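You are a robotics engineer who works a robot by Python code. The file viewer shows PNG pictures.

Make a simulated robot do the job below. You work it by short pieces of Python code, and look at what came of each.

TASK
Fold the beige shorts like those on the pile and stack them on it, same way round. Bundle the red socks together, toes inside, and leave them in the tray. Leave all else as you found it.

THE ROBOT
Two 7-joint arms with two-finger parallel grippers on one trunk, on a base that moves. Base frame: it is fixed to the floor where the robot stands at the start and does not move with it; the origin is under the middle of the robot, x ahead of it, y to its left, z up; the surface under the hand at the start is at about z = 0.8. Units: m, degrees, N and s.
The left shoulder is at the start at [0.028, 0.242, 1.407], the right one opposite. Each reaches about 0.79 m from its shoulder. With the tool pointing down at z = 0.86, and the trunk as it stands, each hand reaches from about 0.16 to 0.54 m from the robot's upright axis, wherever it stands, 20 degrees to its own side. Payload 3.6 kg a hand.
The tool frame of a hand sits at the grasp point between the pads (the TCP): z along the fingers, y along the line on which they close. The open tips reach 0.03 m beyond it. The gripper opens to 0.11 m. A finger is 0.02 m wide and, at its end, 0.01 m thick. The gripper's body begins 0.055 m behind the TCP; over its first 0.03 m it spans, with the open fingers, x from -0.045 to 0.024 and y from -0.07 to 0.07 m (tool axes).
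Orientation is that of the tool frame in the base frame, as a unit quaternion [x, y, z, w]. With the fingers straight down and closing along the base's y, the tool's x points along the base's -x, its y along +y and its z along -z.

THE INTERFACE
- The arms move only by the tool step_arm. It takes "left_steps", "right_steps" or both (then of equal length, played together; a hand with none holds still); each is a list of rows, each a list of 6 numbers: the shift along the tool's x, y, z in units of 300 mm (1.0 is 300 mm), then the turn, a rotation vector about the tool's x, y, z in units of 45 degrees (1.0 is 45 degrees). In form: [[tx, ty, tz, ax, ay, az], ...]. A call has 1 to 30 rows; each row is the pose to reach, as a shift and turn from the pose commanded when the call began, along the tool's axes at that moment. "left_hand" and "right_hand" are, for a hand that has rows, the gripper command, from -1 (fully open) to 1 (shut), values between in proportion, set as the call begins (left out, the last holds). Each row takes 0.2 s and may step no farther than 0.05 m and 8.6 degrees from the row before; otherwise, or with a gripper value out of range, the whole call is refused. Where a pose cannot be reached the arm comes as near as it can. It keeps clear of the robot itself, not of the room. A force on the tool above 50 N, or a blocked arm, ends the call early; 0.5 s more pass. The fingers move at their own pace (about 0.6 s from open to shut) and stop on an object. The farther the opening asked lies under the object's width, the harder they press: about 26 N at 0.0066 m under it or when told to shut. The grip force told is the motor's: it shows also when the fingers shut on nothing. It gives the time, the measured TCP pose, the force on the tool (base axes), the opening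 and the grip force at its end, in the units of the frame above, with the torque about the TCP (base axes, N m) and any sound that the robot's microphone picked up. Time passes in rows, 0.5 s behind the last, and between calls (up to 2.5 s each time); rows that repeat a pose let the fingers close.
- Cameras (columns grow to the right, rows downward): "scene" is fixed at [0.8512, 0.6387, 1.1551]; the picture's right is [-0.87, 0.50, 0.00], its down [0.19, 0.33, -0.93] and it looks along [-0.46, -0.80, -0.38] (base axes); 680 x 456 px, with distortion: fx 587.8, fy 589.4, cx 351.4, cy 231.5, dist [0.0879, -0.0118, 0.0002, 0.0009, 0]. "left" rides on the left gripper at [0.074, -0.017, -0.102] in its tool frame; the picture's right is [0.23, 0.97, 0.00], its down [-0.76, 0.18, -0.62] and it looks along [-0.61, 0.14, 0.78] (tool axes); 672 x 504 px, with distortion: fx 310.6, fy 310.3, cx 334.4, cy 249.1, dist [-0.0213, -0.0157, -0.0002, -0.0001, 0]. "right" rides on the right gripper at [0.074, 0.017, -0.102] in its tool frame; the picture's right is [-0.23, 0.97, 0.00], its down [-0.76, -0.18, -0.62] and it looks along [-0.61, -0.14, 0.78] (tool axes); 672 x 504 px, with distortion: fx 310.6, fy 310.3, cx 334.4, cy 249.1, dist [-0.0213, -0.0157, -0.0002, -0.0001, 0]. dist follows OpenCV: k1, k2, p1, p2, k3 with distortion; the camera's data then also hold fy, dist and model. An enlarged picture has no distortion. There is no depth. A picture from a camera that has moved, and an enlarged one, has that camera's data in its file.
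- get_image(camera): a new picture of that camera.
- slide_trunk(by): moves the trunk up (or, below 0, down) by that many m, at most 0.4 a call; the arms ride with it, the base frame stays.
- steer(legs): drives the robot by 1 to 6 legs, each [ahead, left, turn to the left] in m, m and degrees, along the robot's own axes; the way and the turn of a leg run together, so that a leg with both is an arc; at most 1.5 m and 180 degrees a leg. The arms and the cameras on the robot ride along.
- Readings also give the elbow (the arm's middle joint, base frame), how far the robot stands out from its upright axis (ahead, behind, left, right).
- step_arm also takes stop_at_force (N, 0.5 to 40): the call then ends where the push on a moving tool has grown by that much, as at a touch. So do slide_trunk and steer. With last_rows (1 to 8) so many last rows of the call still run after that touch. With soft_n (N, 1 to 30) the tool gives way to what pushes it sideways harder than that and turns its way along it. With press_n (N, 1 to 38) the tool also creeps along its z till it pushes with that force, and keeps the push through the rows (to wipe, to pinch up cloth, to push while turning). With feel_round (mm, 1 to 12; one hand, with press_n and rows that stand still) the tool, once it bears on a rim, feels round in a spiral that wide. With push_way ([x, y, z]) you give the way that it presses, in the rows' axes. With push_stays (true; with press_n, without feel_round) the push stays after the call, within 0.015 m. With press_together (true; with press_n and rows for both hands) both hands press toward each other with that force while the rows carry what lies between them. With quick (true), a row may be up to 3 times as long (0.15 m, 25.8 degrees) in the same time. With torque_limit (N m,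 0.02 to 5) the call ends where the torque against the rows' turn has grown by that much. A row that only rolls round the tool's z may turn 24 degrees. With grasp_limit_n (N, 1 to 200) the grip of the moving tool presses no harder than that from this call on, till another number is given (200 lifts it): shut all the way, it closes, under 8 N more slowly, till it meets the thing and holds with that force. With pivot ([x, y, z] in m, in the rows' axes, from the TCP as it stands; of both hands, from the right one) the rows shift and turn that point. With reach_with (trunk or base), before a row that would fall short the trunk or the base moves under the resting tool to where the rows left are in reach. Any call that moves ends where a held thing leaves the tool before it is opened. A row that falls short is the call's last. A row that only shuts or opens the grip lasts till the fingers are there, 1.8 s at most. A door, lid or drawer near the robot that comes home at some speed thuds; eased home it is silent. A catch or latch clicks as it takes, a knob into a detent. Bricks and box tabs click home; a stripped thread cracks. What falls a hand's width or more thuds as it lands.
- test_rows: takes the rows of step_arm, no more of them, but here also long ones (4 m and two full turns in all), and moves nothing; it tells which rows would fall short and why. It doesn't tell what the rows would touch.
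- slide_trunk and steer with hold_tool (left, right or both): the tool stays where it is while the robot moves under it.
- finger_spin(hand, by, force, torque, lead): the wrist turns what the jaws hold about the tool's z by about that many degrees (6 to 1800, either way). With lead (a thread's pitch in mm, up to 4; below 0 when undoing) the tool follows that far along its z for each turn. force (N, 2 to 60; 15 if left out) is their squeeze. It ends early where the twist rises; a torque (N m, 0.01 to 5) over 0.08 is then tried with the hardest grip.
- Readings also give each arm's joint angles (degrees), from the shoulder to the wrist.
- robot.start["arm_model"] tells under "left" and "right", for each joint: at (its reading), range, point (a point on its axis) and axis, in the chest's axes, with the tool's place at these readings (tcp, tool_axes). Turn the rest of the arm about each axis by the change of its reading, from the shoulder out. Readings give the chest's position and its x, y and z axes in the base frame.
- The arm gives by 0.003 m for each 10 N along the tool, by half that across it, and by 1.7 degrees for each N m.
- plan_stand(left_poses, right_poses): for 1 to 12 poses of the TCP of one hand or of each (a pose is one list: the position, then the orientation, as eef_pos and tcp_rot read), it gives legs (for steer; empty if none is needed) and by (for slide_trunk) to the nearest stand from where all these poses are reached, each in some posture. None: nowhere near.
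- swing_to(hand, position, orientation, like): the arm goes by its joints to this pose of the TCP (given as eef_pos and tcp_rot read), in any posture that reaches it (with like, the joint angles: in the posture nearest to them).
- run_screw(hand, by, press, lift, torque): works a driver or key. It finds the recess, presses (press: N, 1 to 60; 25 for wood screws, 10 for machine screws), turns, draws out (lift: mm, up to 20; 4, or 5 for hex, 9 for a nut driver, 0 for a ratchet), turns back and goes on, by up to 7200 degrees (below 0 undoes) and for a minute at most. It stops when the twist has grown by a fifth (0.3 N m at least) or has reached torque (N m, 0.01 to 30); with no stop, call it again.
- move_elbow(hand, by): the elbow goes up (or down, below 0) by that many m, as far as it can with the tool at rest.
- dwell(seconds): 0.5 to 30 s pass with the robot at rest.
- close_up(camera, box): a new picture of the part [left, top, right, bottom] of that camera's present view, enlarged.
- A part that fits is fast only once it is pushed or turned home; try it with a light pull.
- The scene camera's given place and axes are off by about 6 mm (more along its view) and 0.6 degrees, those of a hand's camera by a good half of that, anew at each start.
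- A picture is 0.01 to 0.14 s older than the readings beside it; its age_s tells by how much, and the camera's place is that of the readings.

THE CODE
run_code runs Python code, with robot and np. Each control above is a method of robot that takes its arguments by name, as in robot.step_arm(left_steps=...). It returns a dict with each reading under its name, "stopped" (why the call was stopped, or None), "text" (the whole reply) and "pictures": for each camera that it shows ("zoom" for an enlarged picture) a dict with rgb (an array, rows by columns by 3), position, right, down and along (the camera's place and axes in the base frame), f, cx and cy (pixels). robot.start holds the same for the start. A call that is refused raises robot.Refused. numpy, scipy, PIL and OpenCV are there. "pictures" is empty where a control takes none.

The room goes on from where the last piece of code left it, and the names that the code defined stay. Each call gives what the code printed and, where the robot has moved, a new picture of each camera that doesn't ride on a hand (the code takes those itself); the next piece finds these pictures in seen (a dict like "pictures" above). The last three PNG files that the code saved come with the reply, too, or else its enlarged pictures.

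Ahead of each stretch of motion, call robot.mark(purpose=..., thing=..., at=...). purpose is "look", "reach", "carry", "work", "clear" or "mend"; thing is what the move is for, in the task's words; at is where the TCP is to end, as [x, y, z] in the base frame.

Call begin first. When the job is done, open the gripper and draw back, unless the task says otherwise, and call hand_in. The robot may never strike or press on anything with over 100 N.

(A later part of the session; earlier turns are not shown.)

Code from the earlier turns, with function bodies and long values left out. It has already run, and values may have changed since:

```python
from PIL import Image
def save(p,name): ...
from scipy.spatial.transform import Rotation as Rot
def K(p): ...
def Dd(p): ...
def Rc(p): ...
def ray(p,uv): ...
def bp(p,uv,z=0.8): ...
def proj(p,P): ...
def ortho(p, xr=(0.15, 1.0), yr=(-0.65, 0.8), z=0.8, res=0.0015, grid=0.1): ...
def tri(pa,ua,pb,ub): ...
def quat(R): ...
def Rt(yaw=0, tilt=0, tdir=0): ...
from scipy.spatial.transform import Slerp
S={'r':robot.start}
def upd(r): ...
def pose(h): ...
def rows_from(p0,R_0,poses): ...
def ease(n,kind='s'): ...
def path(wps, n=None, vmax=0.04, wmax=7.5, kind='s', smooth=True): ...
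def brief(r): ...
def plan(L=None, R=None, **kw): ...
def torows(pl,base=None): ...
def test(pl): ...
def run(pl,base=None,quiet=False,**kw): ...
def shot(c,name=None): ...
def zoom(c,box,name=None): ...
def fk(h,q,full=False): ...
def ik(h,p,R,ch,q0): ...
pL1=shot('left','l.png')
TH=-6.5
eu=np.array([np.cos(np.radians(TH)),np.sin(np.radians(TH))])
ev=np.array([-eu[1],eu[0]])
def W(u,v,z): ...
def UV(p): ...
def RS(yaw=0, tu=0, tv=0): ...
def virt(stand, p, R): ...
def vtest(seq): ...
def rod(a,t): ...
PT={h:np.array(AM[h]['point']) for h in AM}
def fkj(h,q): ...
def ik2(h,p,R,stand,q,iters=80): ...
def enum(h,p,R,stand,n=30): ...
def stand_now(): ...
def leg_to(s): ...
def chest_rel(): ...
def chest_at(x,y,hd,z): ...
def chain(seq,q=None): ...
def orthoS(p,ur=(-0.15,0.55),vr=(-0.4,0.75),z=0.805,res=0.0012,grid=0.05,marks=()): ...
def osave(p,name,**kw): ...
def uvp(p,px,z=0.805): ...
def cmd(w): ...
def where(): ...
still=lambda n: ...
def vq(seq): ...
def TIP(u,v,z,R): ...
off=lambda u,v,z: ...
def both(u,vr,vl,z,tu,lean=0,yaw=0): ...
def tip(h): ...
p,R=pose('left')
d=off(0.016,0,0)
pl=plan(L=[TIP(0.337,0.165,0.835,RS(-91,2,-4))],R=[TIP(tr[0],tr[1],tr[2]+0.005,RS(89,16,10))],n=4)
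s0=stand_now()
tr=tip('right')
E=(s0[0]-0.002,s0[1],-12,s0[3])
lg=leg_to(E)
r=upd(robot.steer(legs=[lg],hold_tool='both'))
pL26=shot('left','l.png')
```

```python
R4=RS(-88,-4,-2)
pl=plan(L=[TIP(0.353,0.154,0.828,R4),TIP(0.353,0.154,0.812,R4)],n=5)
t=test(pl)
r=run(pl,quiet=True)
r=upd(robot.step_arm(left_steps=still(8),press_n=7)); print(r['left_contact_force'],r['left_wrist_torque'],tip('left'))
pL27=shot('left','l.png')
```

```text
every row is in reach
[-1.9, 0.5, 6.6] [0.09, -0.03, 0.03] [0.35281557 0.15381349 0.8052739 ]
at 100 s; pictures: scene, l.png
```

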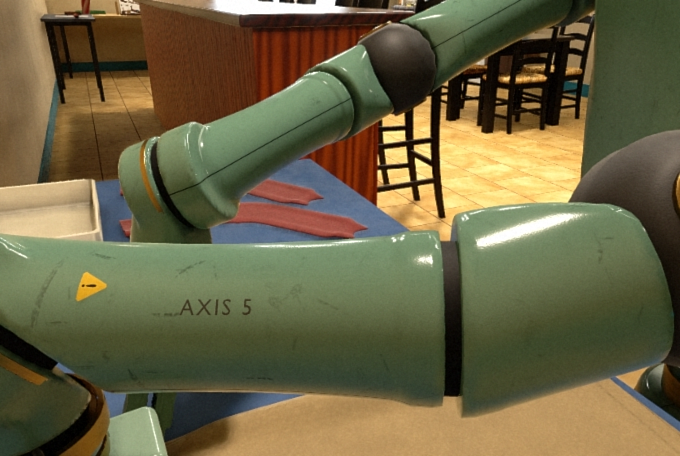

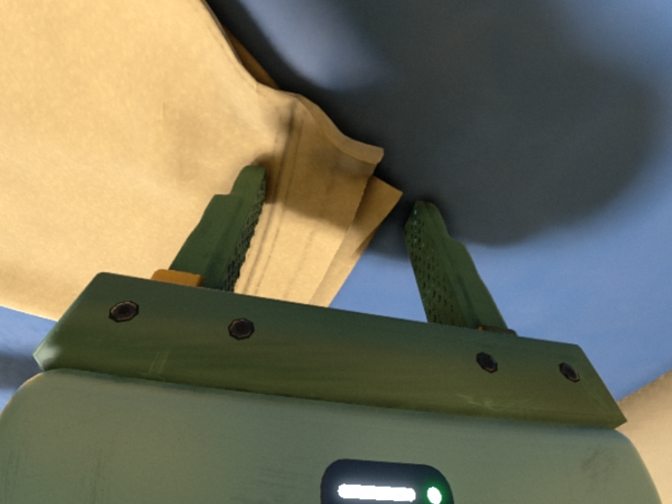

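```python
t0=tip('left')
pl=plan(L=[TIP(t0[0]-0.014,t0[1],t0[2],RS(-88,-6.5,-2))],n=3,kind='lin'); pl['left']+= [pl['left'][-1]]*3
r=run(pl,press_n=7,left_hand=cmd(0.04),grasp_limit_n=7.5); print(r['left_wrist_torque'],tip('left'))
pL28=shot('left','l.png')
```

```text
{'clock': 101.3, 'stopped': None, 'robot x, y, heading': [0.2047, 0.3462, -18.7], 'chest position': [0.2527, 0.3312, 1.1904]}
left pos [0.8518, 0.3477, 0.8365] F [7.3, -0.7, 7.6] w 0.0542 g 3.8 q [69.0, 11.7, -45.9, 39.8, 86.3, -113.5, -21.5] el [0.6271, 0.5038, 1.054]
right pos [0.805, 0.2158, 0.8418] F [-0.3, 0.1, 1.8] w 0.0051 g 26.4 q [75.4, -9.7, -76.9, 37.2, 82.9, -74.3, -34.1] el [0.486, 0.0819, 1.076]
left err mm [ 2.3 -0.4  1.4] deg 0.5
[0.03, -0.53, -0.07] [0.34127333 0.15352445 0.80669723]
at 101 s; pictures: scene, l.png
```

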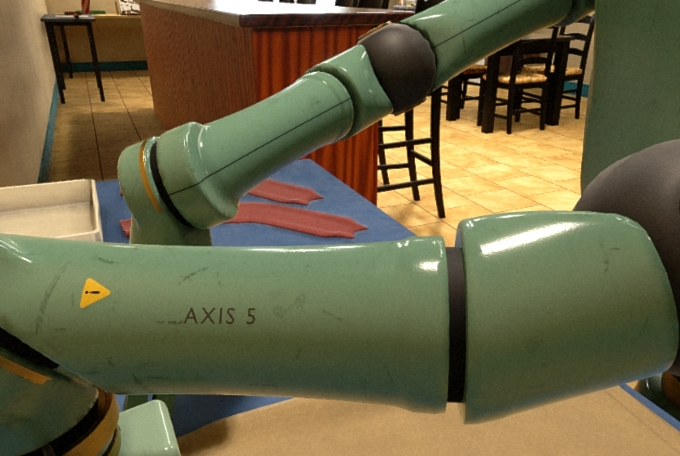

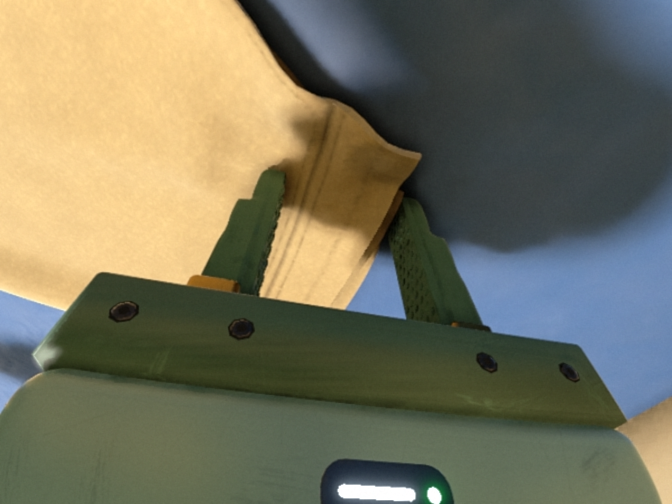

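```python
t0=tip('left')
pl=plan(L=[TIP(t0[0]-0.002,t0[1],t0[2]-0.0005,RS(-88,-4.5,-2))],n=2,kind='lin'); pl['left']+= [pl['left'][-1]]*2
r=run(pl,press_n=6,quiet=True); print(r['left_contact_force'],r['left_wrist_torque'],r['left_gripper_width'],tip('left'))
pL29=shot('left','l.png'); zoom('left',[260,120,460,270],'z1.png')
```

```text
[-0.3, -0.1, 2.5] [-0.01, 0.07, -0.01] 0.0386 [0.3372521  0.1534454  0.80554944]
at 103 s; pictures: scene, l.png, z1.png
```

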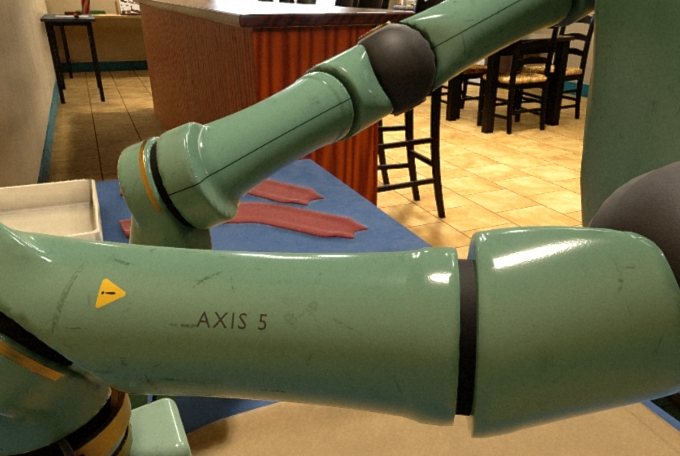

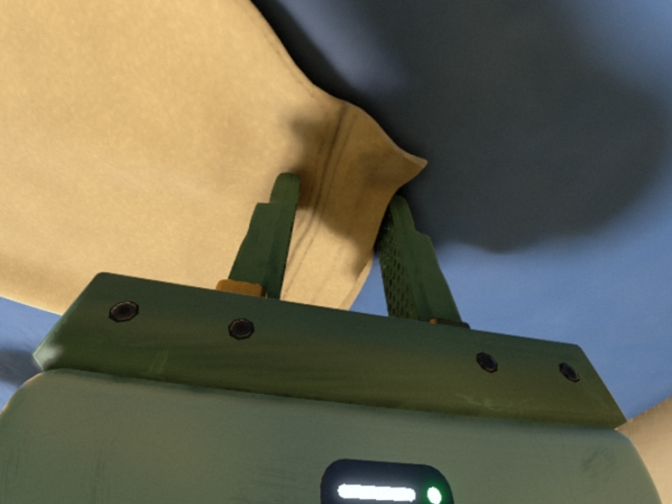

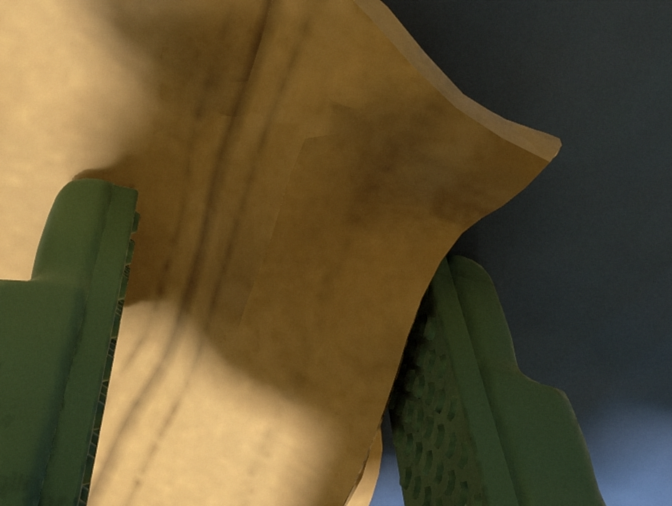

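```python
t0=tip('left')
pl=plan(L=[TIP(t0[0],t0[1],t0[2],RS(-88,-5.3,-2))],n=2,kind='lin'); pl['left']+= [pl['left'][-1]]*3
r=run(pl,press_n=8,quiet=True); print(r['left_contact_force'],r['left_wrist_torque'],r['left_gripper_width'],tip('left'))
t0=tip('left')
pl=plan(L=[TIP(t0[0]-0.008,t0[1],t0[2],RS(-88,-8,-2))],n=3,kind='lin'); pl['left']+= [pl['left'][-1]]*4
r=run(pl,press_n=8,left_hand=1,grasp_limit_n=25); print(r['left_wrist_torque'],tip('left'))
pL30=shot('left','l.png'); zoom('left',[260,120,460,270],'z1.png')
```

```text
[0.0, 0.6, 7.5] [0.06, 0.03, 0.0] 0.0386 [0.33731846 0.15327221 0.80512982]
{'clock': 105.9, 'stopped': None, 'robot x, y, heading': [0.2048, 0.3462, -18.7], 'chest position': [0.2522, 0.331, 1.1904]}
left pos [0.8412, 0.3469, 0.8365] F [-0.5, -2.2, 8.5] w 0.0109 g 25.8 q [67.8, 12.2, -45.3, 42.3, 88.6, -116.9, -18.6] el [0.6259, 0.508, 1.049]
right pos [0.8048, 0.2158, 0.8423] F [0.2, 0.6, 1.2] w 0.0051 g 26.2 q [75.4, -9.7, -76.9, 37.3, 82.9, -74.3, -34.0] el [0.486, 0.0819, 1.076]
left err mm [ 0.4 -1.7  1.7] deg 0.5
[-0.04, 0.06, -0.03] [0.3299066  0.15146691 0.80681464]
at 106 s; pictures: scene, l.png, z1.png
```

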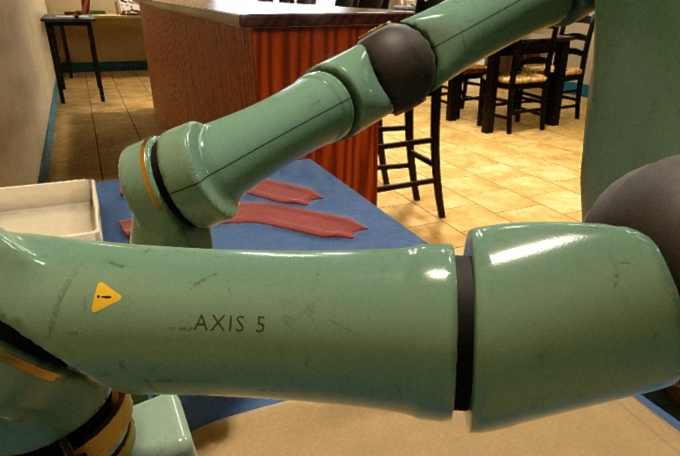

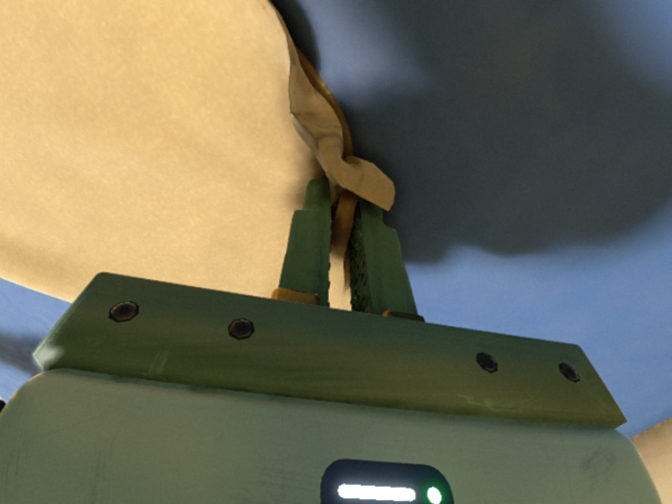

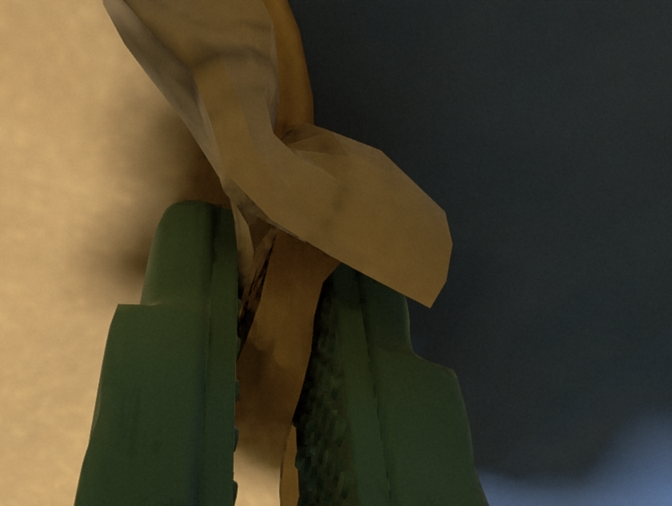

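```python
robot.mark(purpose='carry',thing='the beige shorts to the pile',at=W(0.10,0.45,1.25).tolist())
tl=tip('left'); tr=tip('right'); print(tl,tr)
pl=plan(L=[TIP(0.318,tl[1],0.85,RS(-89,0,-3)),TIP(0.295,tl[1],0.905,RS(-89,12,-4))],R=[TIP(0.31,tr[1],0.855,RS(89,16,9)),TIP(0.288,tr[1],0.908,RS(89,18,8))],n=7)
t=test(pl)
r=run(pl); where()
pL31=shot('left','l.png'); pR31=shot('right','r.png')
```

```text
[0.3299066  0.15146691 0.80681464] [0.32103431 0.02341913 0.81392486]
every row is in reach
{'clock': 108.4, 'stopped': None, 'robot x, y, heading': [0.2048, 0.3462, -18.7], 'chest position': [0.2531, 0.331, 1.1903]}
left pos [0.7964, 0.3546, 0.9306] F [-0.8, -0.7, -0.7] w 0.0078 g 25.2 q [60.2, 29.4, -46.3, 93.4, 93.0, -126.1, 10.7] el [0.614, 0.606, 1.03]
right pos [0.7716, 0.2205, 0.9355] F [0.2, 1.2, 0.0] w 0.0051 g 26.1 q [81.0, 1.3, -76.6, 67.3, 87.5, -92.3, -10.0] el [0.4849, 0.0201, 1.1009]
left err mm [ 0.1  1.7 -3.7] deg 0.5
right err mm [ 0.4 -0.1 -0.7] deg 0.1
left uvz [0.2887 0.1553 0.9306]
right uvz [0.2792 0.0192 0.9355]
at 108 s; pictures: scene, l.png, r.png
```

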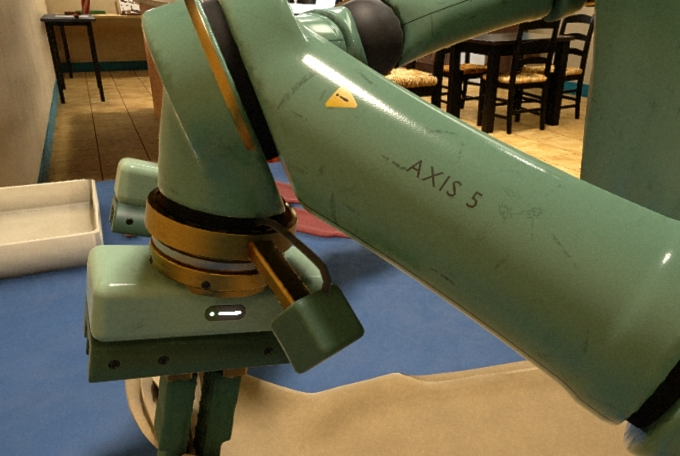

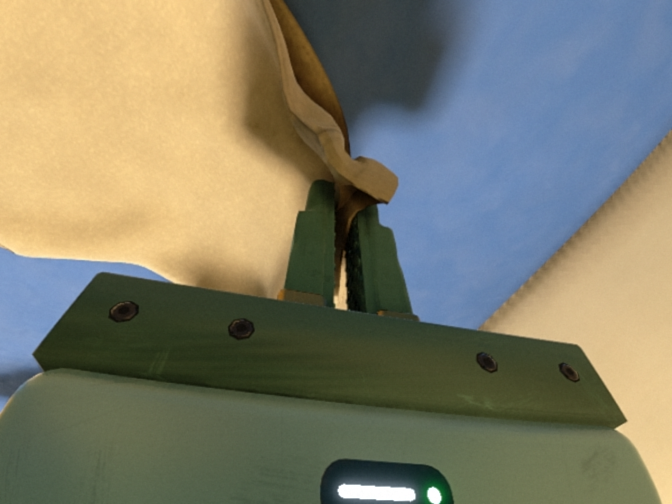

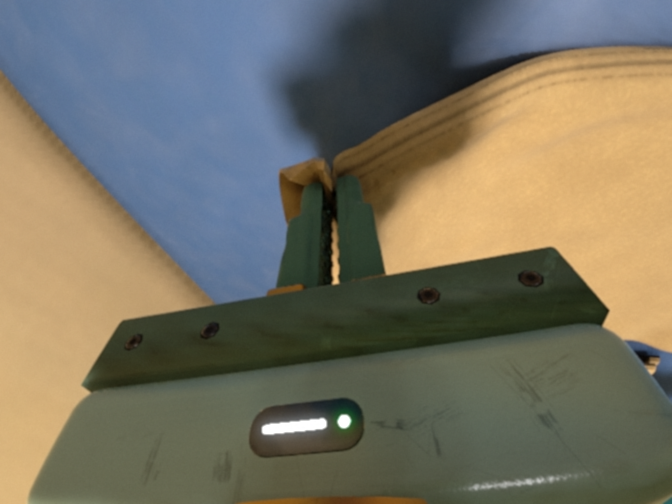

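```python
zoom('left',[240,60,460,300],'z1.png'); zoom('scene',[100,340,280,456],'z2.png'); zoom('right',[250,130,410,250],'z3.png')
```

```text
at 108 s; pictures: z1.png, z2.png, z3.png
```

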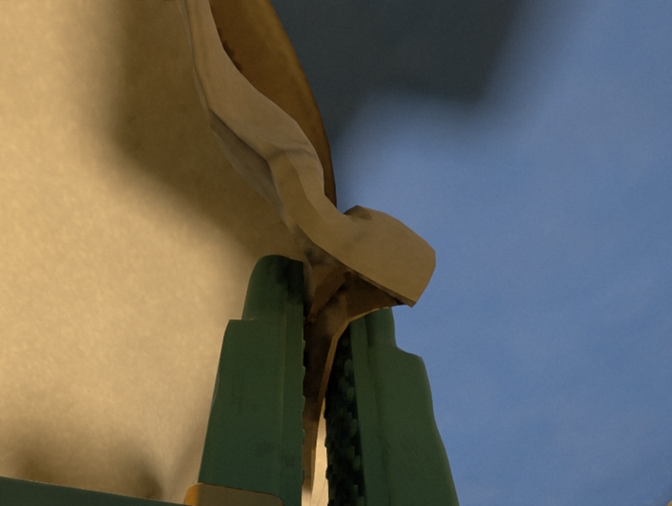

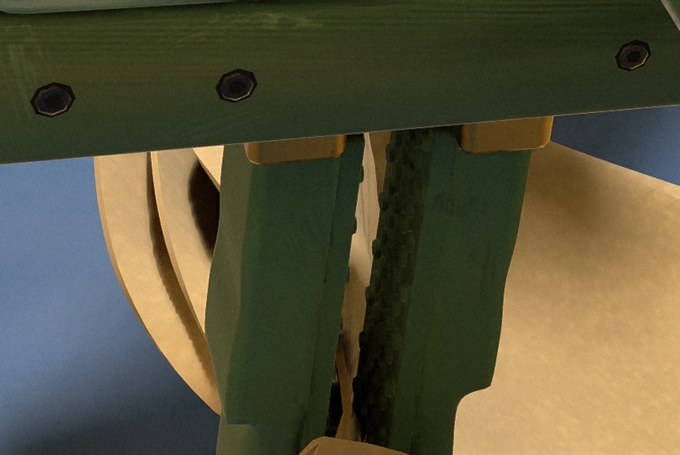

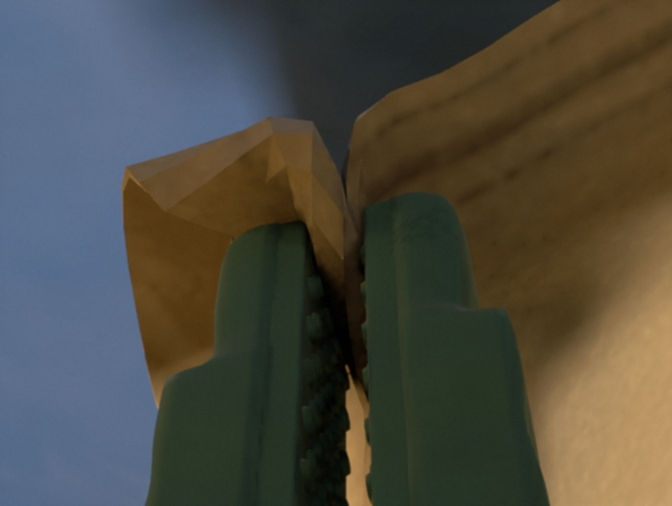

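```python
pl=plan(L=[TIP(0.24,0.150,1.06,RS(-89,22,-3)),TIP(0.19,0.150,1.283,RS(-89,32,-3))],R=[TIP(0.238,0.025,1.055,RS(89,25,6)),TIP(0.19,0.025,1.272,RS(89,32,5))],vmax=0.032)
t=test(pl); print(len(pl['left']))
if 'every row' in t['text']:
    r=run(pl); where()
    r=upd(robot.dwell(seconds=0.8)); print(r['left_contact_force'],r['right_contact_force'])
    pL32=shot('left','l.png'); pR32=shot('right','r.png')
```

```text
every row is in reach
17
{'clock': 112.3, 'stopped': None, 'robot x, y, heading': [0.2048, 0.3462, -18.7], 'chest position': [0.2532, 0.3309, 1.1893]}
left pos [0.6817, 0.3643, 1.3075] F [0.1, -0.5, -1.9] w 0.0074 g 25.2 q [133.3, 37.8, -76.4, 107.5, 147.4, -137.0, 44.4] el [0.6042, 0.6451, 1.344]
right pos [0.6675, 0.2371, 1.2976] F [0.0, 0.3, -0.1] w 0.0051 g 25.8 q [125.3, 7.3, -71.0, 85.8, 128.2, -120.2, 20.5] el [0.45, -0.004, 1.3371]
left err mm [-0.4  0.5 -0.9] deg 0.1
right err mm [-0.1  1.4  0.3] deg 0.2
left uvz [0.1736 0.1519 1.3075]
right uvz [0.1739 0.0239 1.2976]
[-0.4, -0.7, -2.0] [0.1, 0.3, 0.0]
at 113 s; pictures: scene, l.png, r.png
```

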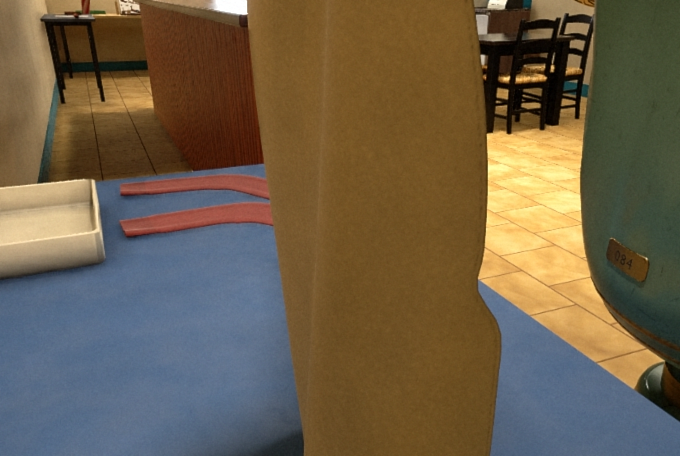

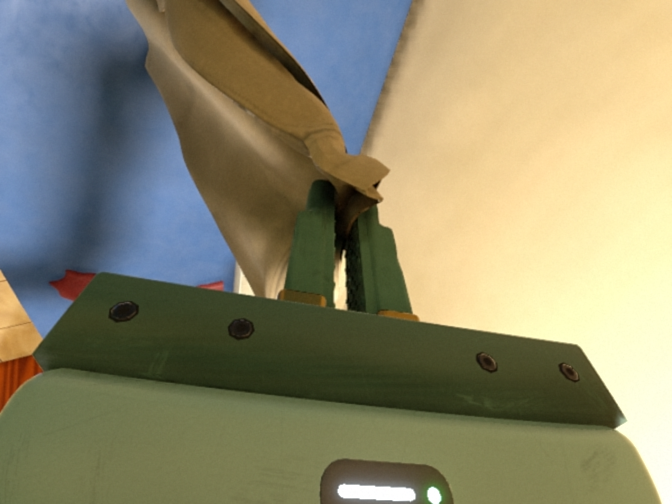

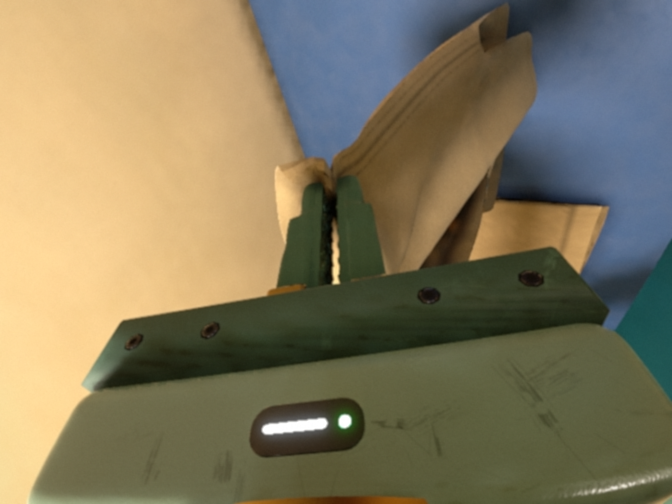

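```python
za=zoom('left',[90,0,400,300],'z1.png'); zb=zoom('right',[330,0,620,280],'z2.png')
ps=shot('scene')
def onplane_u(p,px,u0):
    d=ray(p,px); o=np.array(p['position']); n=np.r_[eu,0]
    t=((W(u0,0,0)-o)@n)/(d@n); P=o+d*t[:,None]
    return np.round(np.c_[UV(P),P[:,2]],3)
for u0 in [0.15,0.19,0.23]:
    print(u0,onplane_u(ps,[(250,10),(303,450),(478,280),(500,335),(492,450),(472,10),(320,200)],u0).tolist())
```

```text
0.15 [[0.15, -0.195, 1.134], [0.15, -0.073, 0.665], [0.15, 0.228, 1.022], [0.15, 0.248, 1.003], [0.15, 0.251, 0.936], [0.15, 0.205, 1.146], [0.15, 0.001, 0.992]]
0.19 [[0.19, -0.037, 1.139], [0.19, 0.056, 0.787], [0.19, 0.281, 1.055], [0.19, 0.297, 1.041], [0.19, 0.299, 0.991], [0.19, 0.264, 1.148], [0.19, 0.111, 1.032]]
0.23 [[0.23, 0.122, 1.144], [0.23, 0.184, 0.909], [0.23, 0.335, 1.088], [0.23, 0.345, 1.078], [0.23, 0.347, 1.045], [0.23, 0.323, 1.15], [0.23, 0.221, 1.073]]
at 116 s; pictures: z1.png, z2.png
```

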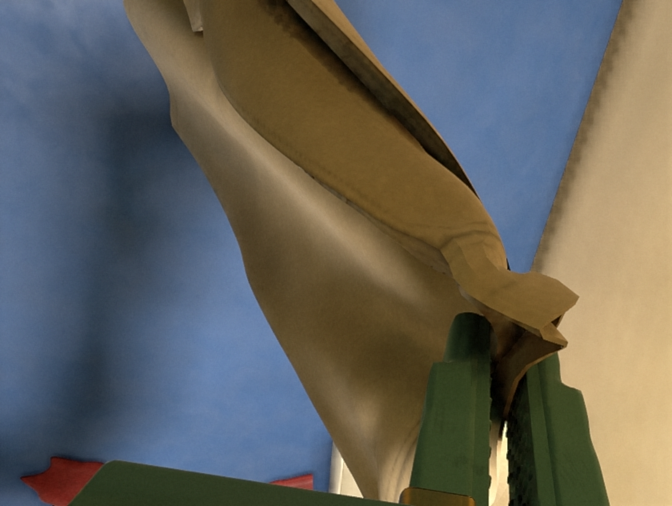

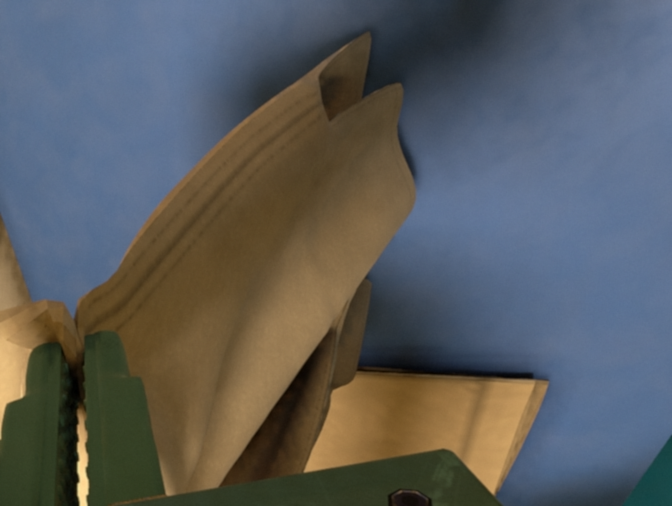

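```python
def t3(a,ua,b,ub):
    P,e=tri(a,ua,b,ub); return np.round(np.r_[UV(P)[0],P[2]],3).tolist(),round(e,4)
print('crotch',t3(za,(247,275),zb,(322,80)),t3(za,(247,275),zb,(331,121)))
print('inner hem top',t3(za,(172,120),zb,(402,83)),'lower',t3(za,(172,120),zb,(370,33)))
print('notch',t3(ps,(500,335),za,(190,30)),t3(ps,(500,335),zb,(335,388)),t3(ps,(478,280),zb,(331,395)))
print('pile corners',uvp(zb,[(548,381)],0.82),uvp(zb,[(358,371)],0.83))
zc=S['r']['chest position'][2]
def both2(u,vr,zr,tu,dv=0.127,dz=0.004,du=0.0,lean=4):
    return TIP(u+du,vr+dv,zr+dz,RS(-88,tu,-lean)),TIP(u,vr,zr,RS(92,tu,lean))
s0=stand_now()
for C in [(-0.46,0.28,12,zc),(-0.44,0.30,8,zc),(-0.48,0.30,8,zc)]:
    s2=[(C,)+both2(-0.04,0.38,1.28,32),(C,)+both2(0.10,0.38,1.22,28),(C,)+both2(0.27,0.38,1.06,30),(C,)+both2(0.15,0.38,1.0,50),(C,)+both2(0.06,0.38,0.87,65)]
    print(C,[l[:160] for l in vq(s2).split('\n')])
chain(s2)
```

```text
crotch ([0.179, 0.022, 1.007], np.float64(0.011)) ([0.172, 0.037, 1.032], np.float64(0.0049))
inner hem top ([0.16, 0.073, 0.83], np.float64(0.0102)) lower ([0.181, 0.051, 0.763], np.float64(0.0407))
notch ([0.136, 0.187, 0.977], np.float64(0.0586)) ([0.16, 0.248, 1.003], np.float64(0.0169)) ([0.161, 0.234, 1.026], np.float64(0.0106))
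pile corners [[0.0056 0.3531]] [[0.1727 0.3548]]
(-0.46, 0.28, 12, 1.1893) ['left hand would fall short: row 3 (row 3: the arm is stretched; short by 0.003 m and 0.0 degrees; another posture of the arm reaches the last pose; with reach_w']
(-0.44, 0.3, 8, 1.1893) ['every row is in reach']
(-0.48, 0.3, 8, 1.1893) ['left hand would fall short: row 3 (row 3: the arm is stretched; short by 0.008 m and 0.0 degrees; another posture of the arm reaches the last pose; with reach_w', 'right hand would fall short: row 3 (row 3: the arm is stretched; short by 0.022 m and 0.0 degrees; another posture of the arm reaches the last pose; with reach_']
1 | l [137, 41, -82, 107, 140, -114, 12] e0/0 d0.40 el[-0.27, 0.76, 1.35] | r [141, 9, -85, 91, 141, -120, 40] e0/0 d0.46 el[-0.15, 0.08, 1.4]
2 | l [119, 27, -79, 80, 124, -111, -6] e0/0 d0.50 el[-0.19, 0.7, 1.3] | r [123, 6, -84, 69, 123, -116, 18] e0/0 d0.53 el[-0.1, 0.11, 1.32]
3 | l [101, -4, -63, 16, 86, -82, -54] e5/1 d0.60 el[-0.13, 0.55, 1.21] | r [98, -9, -64, 28, 74, -90, -23] e15/2 d0.60 el[-0.09, 0.19, 1.2]
4 | l [75, 33, -66, 100, 58, -83, -9] e0/0 d0.43 el[-0.21, 0.73, 1.09] | r [85, 11, -82, 90, 60, -104, 25] e0/0 d0.47 el[-0.07, 0.08, 1.12]
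5 | l [45, 41, -69, 114, 6, -68, 8] e0/0 d0.38 el[-0.31, 0.75, 0.99] | r [55, 10, -85, 97, 17, -109, 35] e0/0 d0.44 el[-0.15, 0.08, 0.97]
at 116 s; pictures: scene
```

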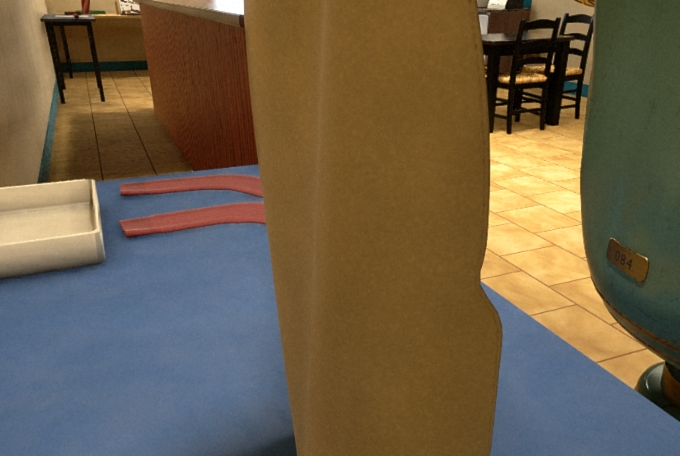

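```python
# wall top / place from the first raised picture
def onplane_v(p,px,v0):
    d=ray(p,px); o=np.array(p['position']); n=np.r_[ev,0]
    t=((W(0,v0,0)-o)@n)/(d@n); P=o+d*t[:,None]
    return np.round(np.c_[UV(P),P[:,2]],3)
print(onplane_v(pL1,[(670,207),(580,252),(510,286),(424,283)],0.755).tolist())
def worst_elbow(stand,p,R):
    b=W(stand[0],stand[1],stand[3]); cp,cR=chest_at(b[0],b[1],stand[2]+TH,stand[3])
    sh=cp+cR@PT['left'][1]; wr=p-0.19*R[:,2]; d=np.linalg.norm(wr-sh); ax=(wr-sh)/d
    a=(0.313**2-0.289**2+d*d)/(2*d); rho=np.sqrt(max(0.313**2-a*a,0)); c=sh+a*ax
    n=np.r_[ev,0]; return UV(c)[0][1]+rho*np.sqrt(1-(ax@n)**2)
def hands(uc,vc,z,tu,yaw=2,dv=0.127,dz=0.0,lean=4,both_lean=0):
    # uc,vc: middle between the fingertips; yaw of the pair; dz: right minus left height
    a=np.radians(yaw); e=np.array([-np.sin(a),np.cos(a)])*dv/2
    Rz=Rot.from_euler('z',yaw,degrees=True).as_matrix()
    return (TIP(uc+e[0],vc+e[1],z-dz/2,Rz@RS(-90,tu,-lean+both_lean)),TIP(uc-e[0],vc-e[1],z+dz/2,Rz@RS(90,tu,lean+both_lean)))
for C in [(-0.43,0.16,20,zc),(-0.42,0.18,16,zc),(-0.43,0.19,20,zc),(-0.44,0.15,25,zc)]:
    s2=[(C,)+hands(-0.04,0.44,1.31,40,dz=0.01),(C,)+hands(0.10,0.44,1.22,35),(C,)+hands(0.27,0.44,1.06,45),(C,)+hands(0.15,0.44,1.0,50),(C,)+hands(0.06,0.44,0.87,60)]
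    print(C[:3],[l[:160] for l in vq(s2).split('\n')],np.round([worst_elbow(C,*s[1]) for s in s2],3))
```

```text
[[-0.001, 0.755, 0.986], [0.145, 0.755, 0.974], [0.31, 0.755, 0.964], [0.631, 0.755, 0.796]]
(-0.43, 0.16, 20) ['every row is in reach'] [0.683 0.643 0.561 0.665 0.687]
(-0.42, 0.18, 16) ['every row is in reach'] [0.704 0.67  0.607 0.691 0.709]
(-0.43, 0.19, 20) ['every row is in reach'] [0.703 0.662 0.582 0.684 0.707]
(-0.44, 0.15, 25) ['every row is in reach'] [0.665 0.614 0.457 0.639 0.667]
at 116 s; pictures: scene
```

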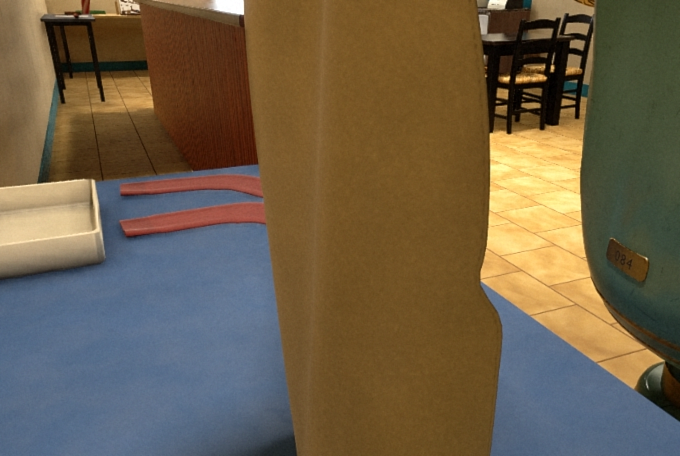

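```python
C=(-0.425,0.14,24,zc)
s2=[(C,)+hands(-0.03,0.44,1.31,38,dz=0.015),(C,)+hands(0.10,0.44,1.22,35),(C,)+hands(0.29,0.44,1.05,45),(C,)+hands(0.15,0.44,1.0,50),(C,)+hands(0.06,0.44,0.87,60)]
print([l[:160] for l in vq(s2).split('\n')],np.round([worst_elbow(C,*s[1]) for s in s2],3))
tl,tr=s2[0][1],s2[0][2]
tl=virt(C,*tl); tr=virt(C,*tr)
# keep the two hands' spacing along the way: interpolate the pair as one body
def pairpath(L1,R1,n):
    L0,R0_=pose('left'),pose('right'); out={'left':[],'right':[]}
    def tp(w): return w[0]+0.03*w[1][:,2]
    m0=(tp(L0)+tp(R0_))/2; m1=(tp(L1)+tp(R1))/2; d0=tp(L0)-tp(R0_); d1=tp(L1)-tp(R1)
    sl=Slerp([0,1],Rot.from_matrix([L0[1],L1[1]])); sr=Slerp([0,1],Rot.from_matrix([R0_[1],R1[1]]))
    for s in np.clip(ease(n),0,1):
        m=m0+(m1-m0)*s; d=d0+(d1-d0)*s; d*= (np.linalg.norm(d0)*(1-s)+np.linalg.norm(d1)*s)/np.linalg.norm(d)
        Ra=sl(s).as_matrix(); Rb=sr(s).as_matrix()
        out['left'].append((m+d/2-0.03*Ra[:,2],Ra)); out['right'].append((m-d/2-0.03*Rb[:,2],Rb))
    return out
pl=pairpath(tl,tr,10); print(UV(tl[0]),UV(tr[0]))
t=test(pl)
if 'every row' in t['text']:
    r=run(pl); where(); print(r['stands out'])
    pL33=shot('left','l.png'); pR33=shot('right','r.png')
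```

```text
['every row is in reach'] [0.658 0.62  0.453 0.643 0.667]
[[0.2192835  0.15325841]] [[0.14571514 0.04500585]]
every row is in reach
{'clock': 118.6, 'stopped': None, 'robot x, y, heading': [0.2048, 0.3462, -18.7], 'chest position': [0.2531, 0.3311, 1.1903]}
left pos [0.7255, 0.3602, 1.3263] F [-0.6, -0.1, -1.0] w 0.0074 g 25.1 q [112.8, 39.8, -50.8, 101.1, 135.8, -130.1, -2.9] el [0.6359, 0.6489, 1.2692]
right pos [0.6421, 0.2613, 1.341] F [0.6, -0.1, -0.7] w 0.0051 g 25.7 q [148.1, -5.1, -90.2, 72.7, 145.7, -127.5, 51.9] el [0.4, 0.0861, 1.4231]
left err mm [-1.7 -0.2  0.2] deg 0.3
right err mm [ 0.2  0.1 -0.1] deg 0.1
left uvz [0.2176 0.1528 1.3263]
right uvz [0.1459 0.0451 1.341 ]
[0.52, 0.32, 0.5, 0.3]
at 119 s; pictures: scene, l.png, r.png
```

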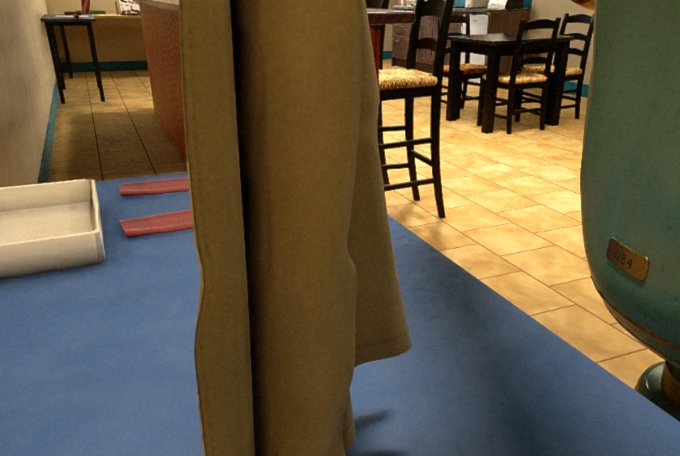

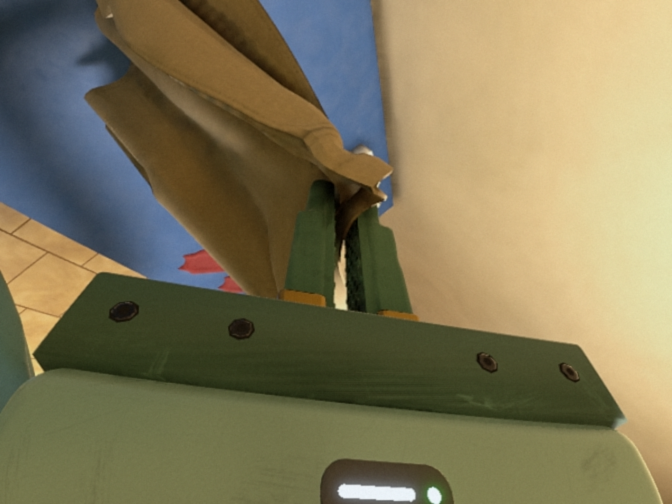

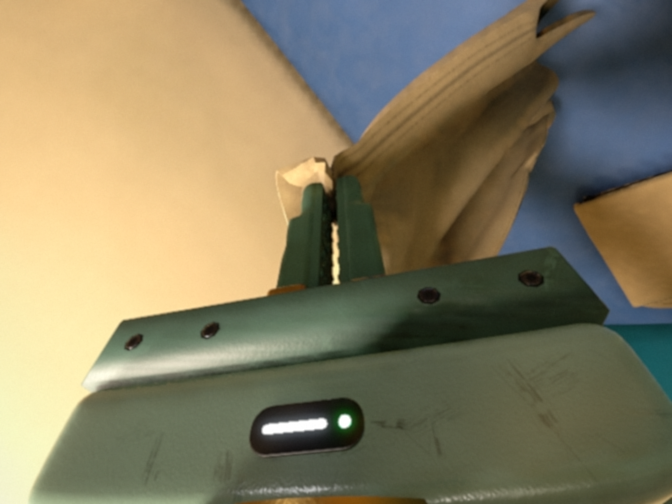

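```python
lg=leg_to(C); print(lg)
r=upd(robot.steer(legs=[lg])); brief(r); print(stand_now()); where(); print(tip('left'),tip('right'),UV(r['left_elbow']))
r=upd(robot.dwell(seconds=1.0))
pL34=shot('left','l.png'); pR34=shot('right','r.png')
```

```text
[-0.12200728239298775, 0.07398333685279197, 36.20000000000001]
{'clock': 123.3, 'stopped': None, 'robot x, y, heading': [0.0848, 0.4206, 17.7], 'chest position': [0.1338, 0.4373, 1.1901]}
left pos [0.4961, 0.7423, 1.3262] F [0.2, -0.3, -1.1] w 0.0074 g 24.8 q [112.9, 39.7, -51.1, 101.1, 135.7, -130.2, -2.8] el [0.2509, 0.9198, 1.27]
right pos [0.4883, 0.6127, 1.3408] F [0.6, 0.5, -0.9] w 0.0051 g 25.5 q [148.1, -5.1, -90.3, 72.7, 145.6, -127.4, 52.1] el [0.3978, 0.3279, 1.423]
(np.float64(-0.4258193825343657), np.float64(0.14029773147863614), 24.2, 1.1901)
left uvz [-0.0536  0.5065  1.3262]
right uvz [-0.0467  0.3768  1.3408]
[-0.03504507  0.50531832  1.3026404 ] [-0.02826467  0.3796339   1.31726646] [[-0.31729814  0.65509186]]
at 125 s; pictures: scene, l.png, r.png
```

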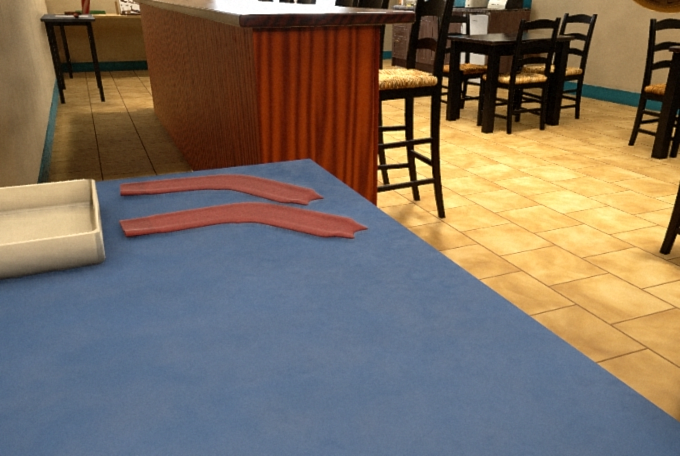

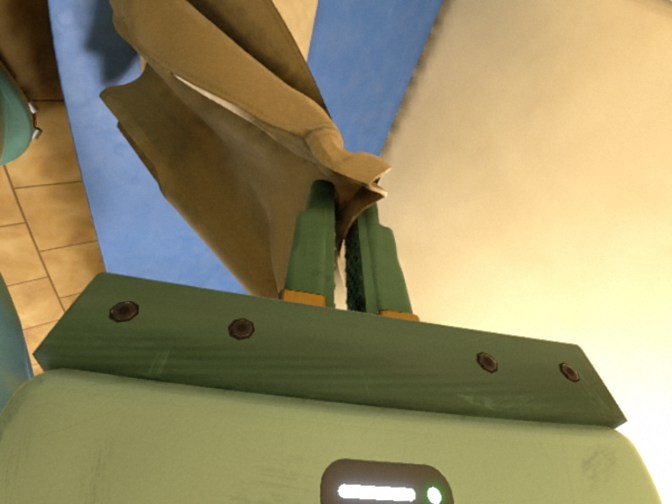

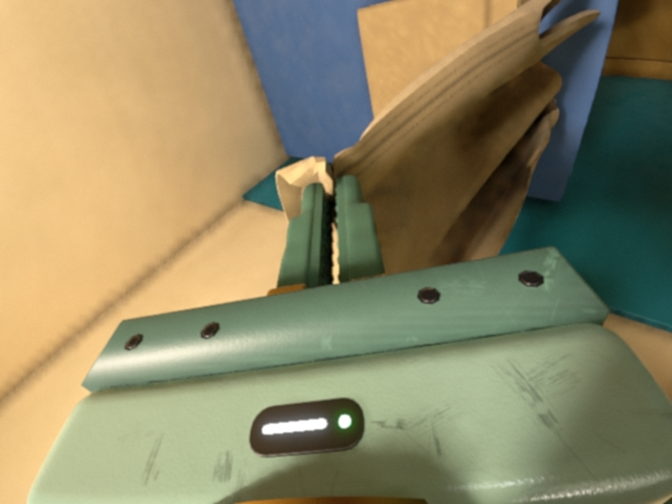

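```python
print('pile far right corner',uvp(pR34,[(359,10)],0.83))
robot.mark(purpose='carry',thing='lay the hems of the beige shorts on the pile',at=W(0.12,0.44,1.23).tolist())
def hp(wps,**kw):
    hs=[hands(*w[:4],**(w[4] if len(w)>4 else {})) for w in wps]
    return plan(L=[h[0] for h in hs],R=[h[1] for h in hs],**kw)
pl=hp([(0.0,0.44,1.275,32,dict(dz=0.012)),(0.06,0.44,1.24,26,dict(dz=0.004)),(0.125,0.44,1.21,20,dict(dz=0.0))],n=14)
t=test(pl)
if 'every row' in t['text']:
    r=run(pl); print(tip('left'),tip('right'),UV(r['left_elbow']))
    pL35=shot('left','l.png'); pR35=shot('right','r.png')
```

```text
pile far right corner [[0.2782 0.3733]]
every row is in reach
{'clock': 128.1, 'stopped': None, 'robot x, y, heading': [0.0848, 0.4206, 17.7], 'chest position': [0.1335, 0.4374, 1.1902]}
left pos [0.6605, 0.7214, 1.238] F [-0.3, -0.5, -1.9] w 0.0074 g 24.7 q [108.9, 10.0, -55.5, 49.7, 118.5, -130.0, -28.5] el [0.357, 0.7952, 1.2611]
right pos [0.6507, 0.5913, 1.2376] F [0.1, 0.2, 0.2] w 0.0051 g 26.6 q [123.9, -0.1, -87.6, 52.9, 132.4, -121.6, 26.5] el [0.4841, 0.328, 1.3231]
left err mm [-0.4 -0.8 -0.1] deg 0.5
right err mm [ 0.1 -0.2 -0.5] deg 0.1
[0.12266369 0.50272296 1.20995702] [0.12728382 0.37634781 1.20947549] [[-0.19777505  0.54330366]]
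at 128 s; pictures: scene, l.png, r.png
```

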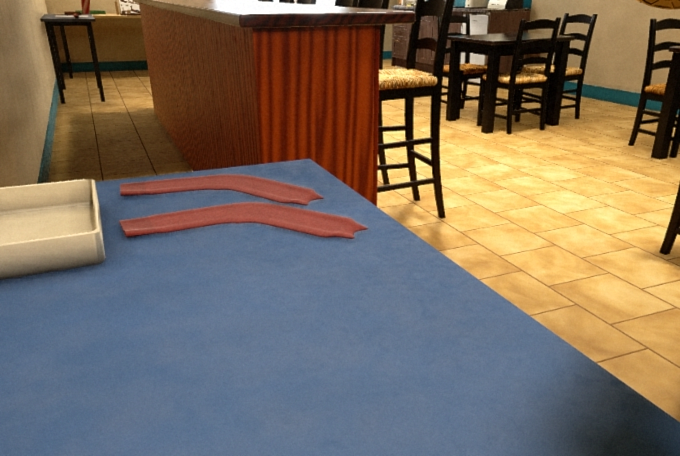

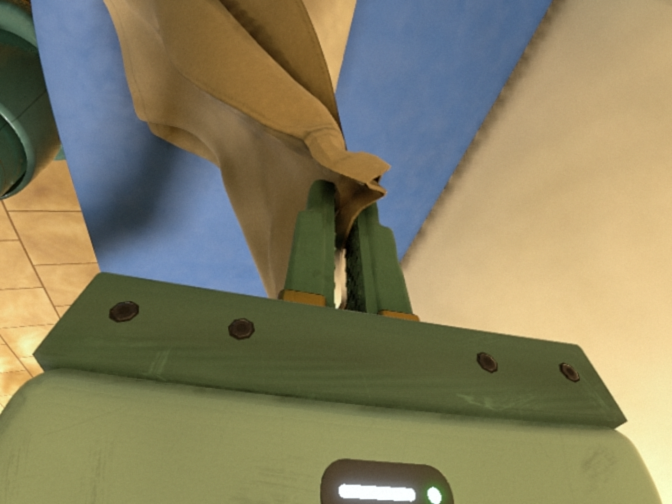

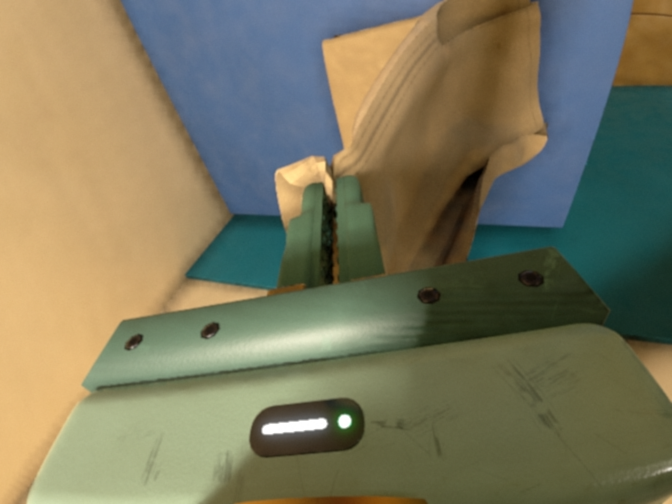

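```python
za=zoom('left',[90,0,370,210],'z1.png'); zb=zoom('right',[380,0,620,240],'z2.png')
a=orthoS(pL35,ur=(-0.15,0.35),vr=(0.28,0.75),z=0.828,res=0.001); b=orthoS(pR35,ur=(-0.15,0.35),vr=(0.28,0.75),z=0.828,res=0.001)
Image.fromarray(np.hstack([a,b])).save('o1.png')
```

```text
at 128 s; pictures: z1.png, z2.png, o1.png
```

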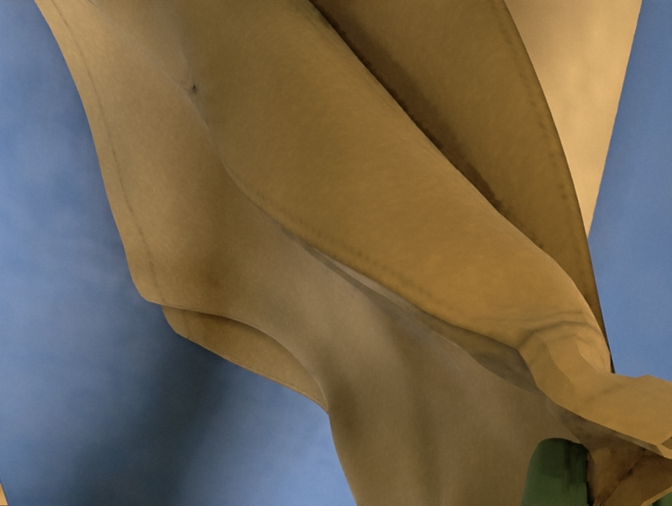

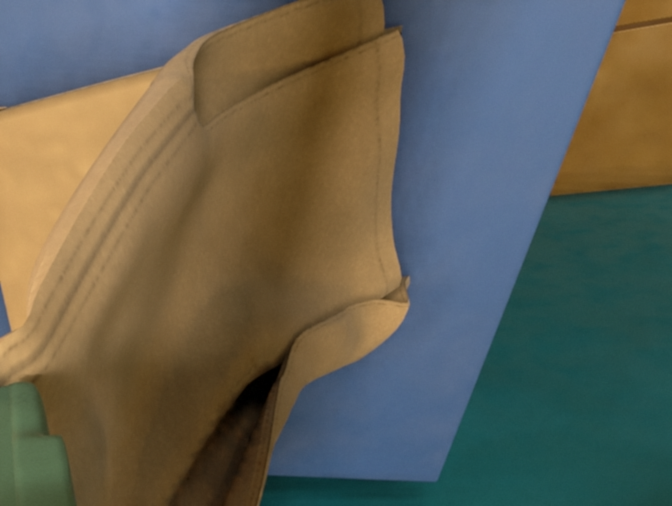

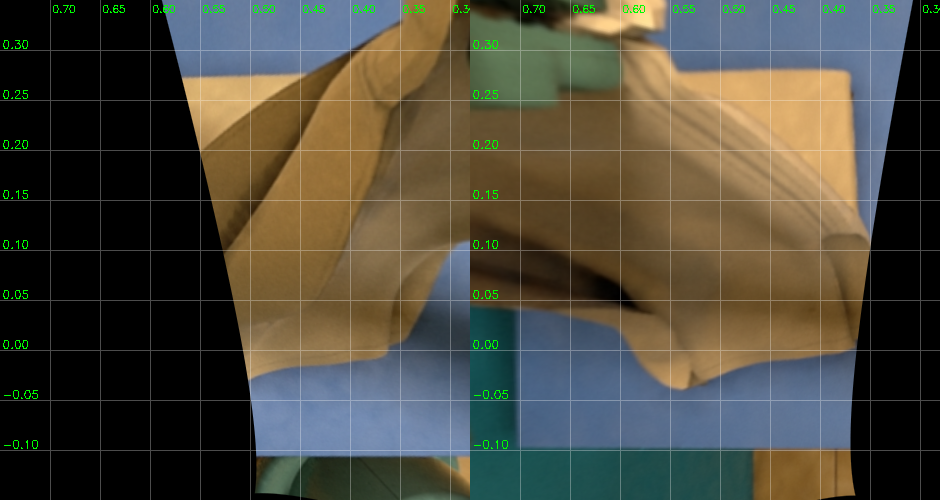

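```python
robot.mark(purpose='mend',thing='lay the beige shorts flat on the free table again',at=W(0.0,0.2,1.33).tolist())
def rolled(ro): return dict(dv=0.127*np.cos(np.radians(ro)),dz=0.127*np.sin(np.radians(ro)),both_lean=-ro*0.7)
F=(-0.41,0.08,0,zc)
pl=hp([(0.075,0.44,1.28,28,rolled(6)),(0.0,0.43,1.345,38,rolled(18))],n=10)
t=test(pl); print(worst_elbow(stand_now(),*pl['left'][-1]))
seq=[(F,)+hands(-0.06,0.19,1.33,36,yaw=0,**rolled(22)),(F,)+hands(0.04,0.1,1.25,30,yaw=0,**rolled(12)),(F,)+hands(0.16,0.03,1.17,25,yaw=0),(F,)+hands(0.28,0.02,1.02,35,yaw=0),(F,)+hands(0.12,0.02,0.96,50,yaw=0),(F,)+hands(0.02,0.02,0.85,60,yaw=0)]
print([l[:160] for l in vq(seq).split('\n')])
```

```text
every row is in reach
0.6501726019911314
['right hand would fall short: row 1 (row 1: joint 5 at its end (1 is at the shoulder); short by 0.017 m and 1.0 degrees; another posture of the arm reaches the l']
at 128 s; pictures: scene
```

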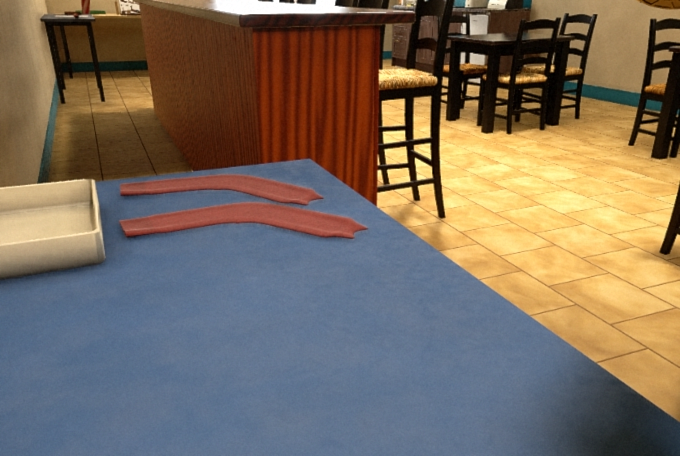

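```python
r=run(pl); print(tip('left'),tip('right'),UV(r['left_elbow']))
r=upd(robot.dwell(seconds=0.6))
pL36=shot('left','l.png'); pR36=shot('right','r.png')
```

```text
{'clock': 130.9, 'stopped': None, 'robot x, y, heading': [0.0848, 0.4206, 17.7], 'chest position': [0.1337, 0.4375, 1.1897]}
left pos [0.5287, 0.7306, 1.3488] F [-0.1, 0.0, -1.1] w 0.0074 g 24.8 q [110.5, 33.5, -45.2, 88.1, 135.7, -126.2, -9.0] el [0.2788, 0.9009, 1.2639]
right pos [0.5173, 0.6057, 1.3878] F [-0.2, 0.4, -1.6] w 0.0047 g 26.0 q [151.2, -17.2, -98.1, 42.8, 161.4, -148.0, 43.1] el [0.3591, 0.3821, 1.4161]
left err mm [0.8 0.8 0.9] deg 0.7
right err mm [-0.6  0.1 -0.1] deg 0.2
[-0.00160189  0.49110769  1.32619574] [0.00144605 0.36957572 1.36445774] [[-0.28743795  0.63947172]]
at 132 s; pictures: scene, l.png, r.png
```

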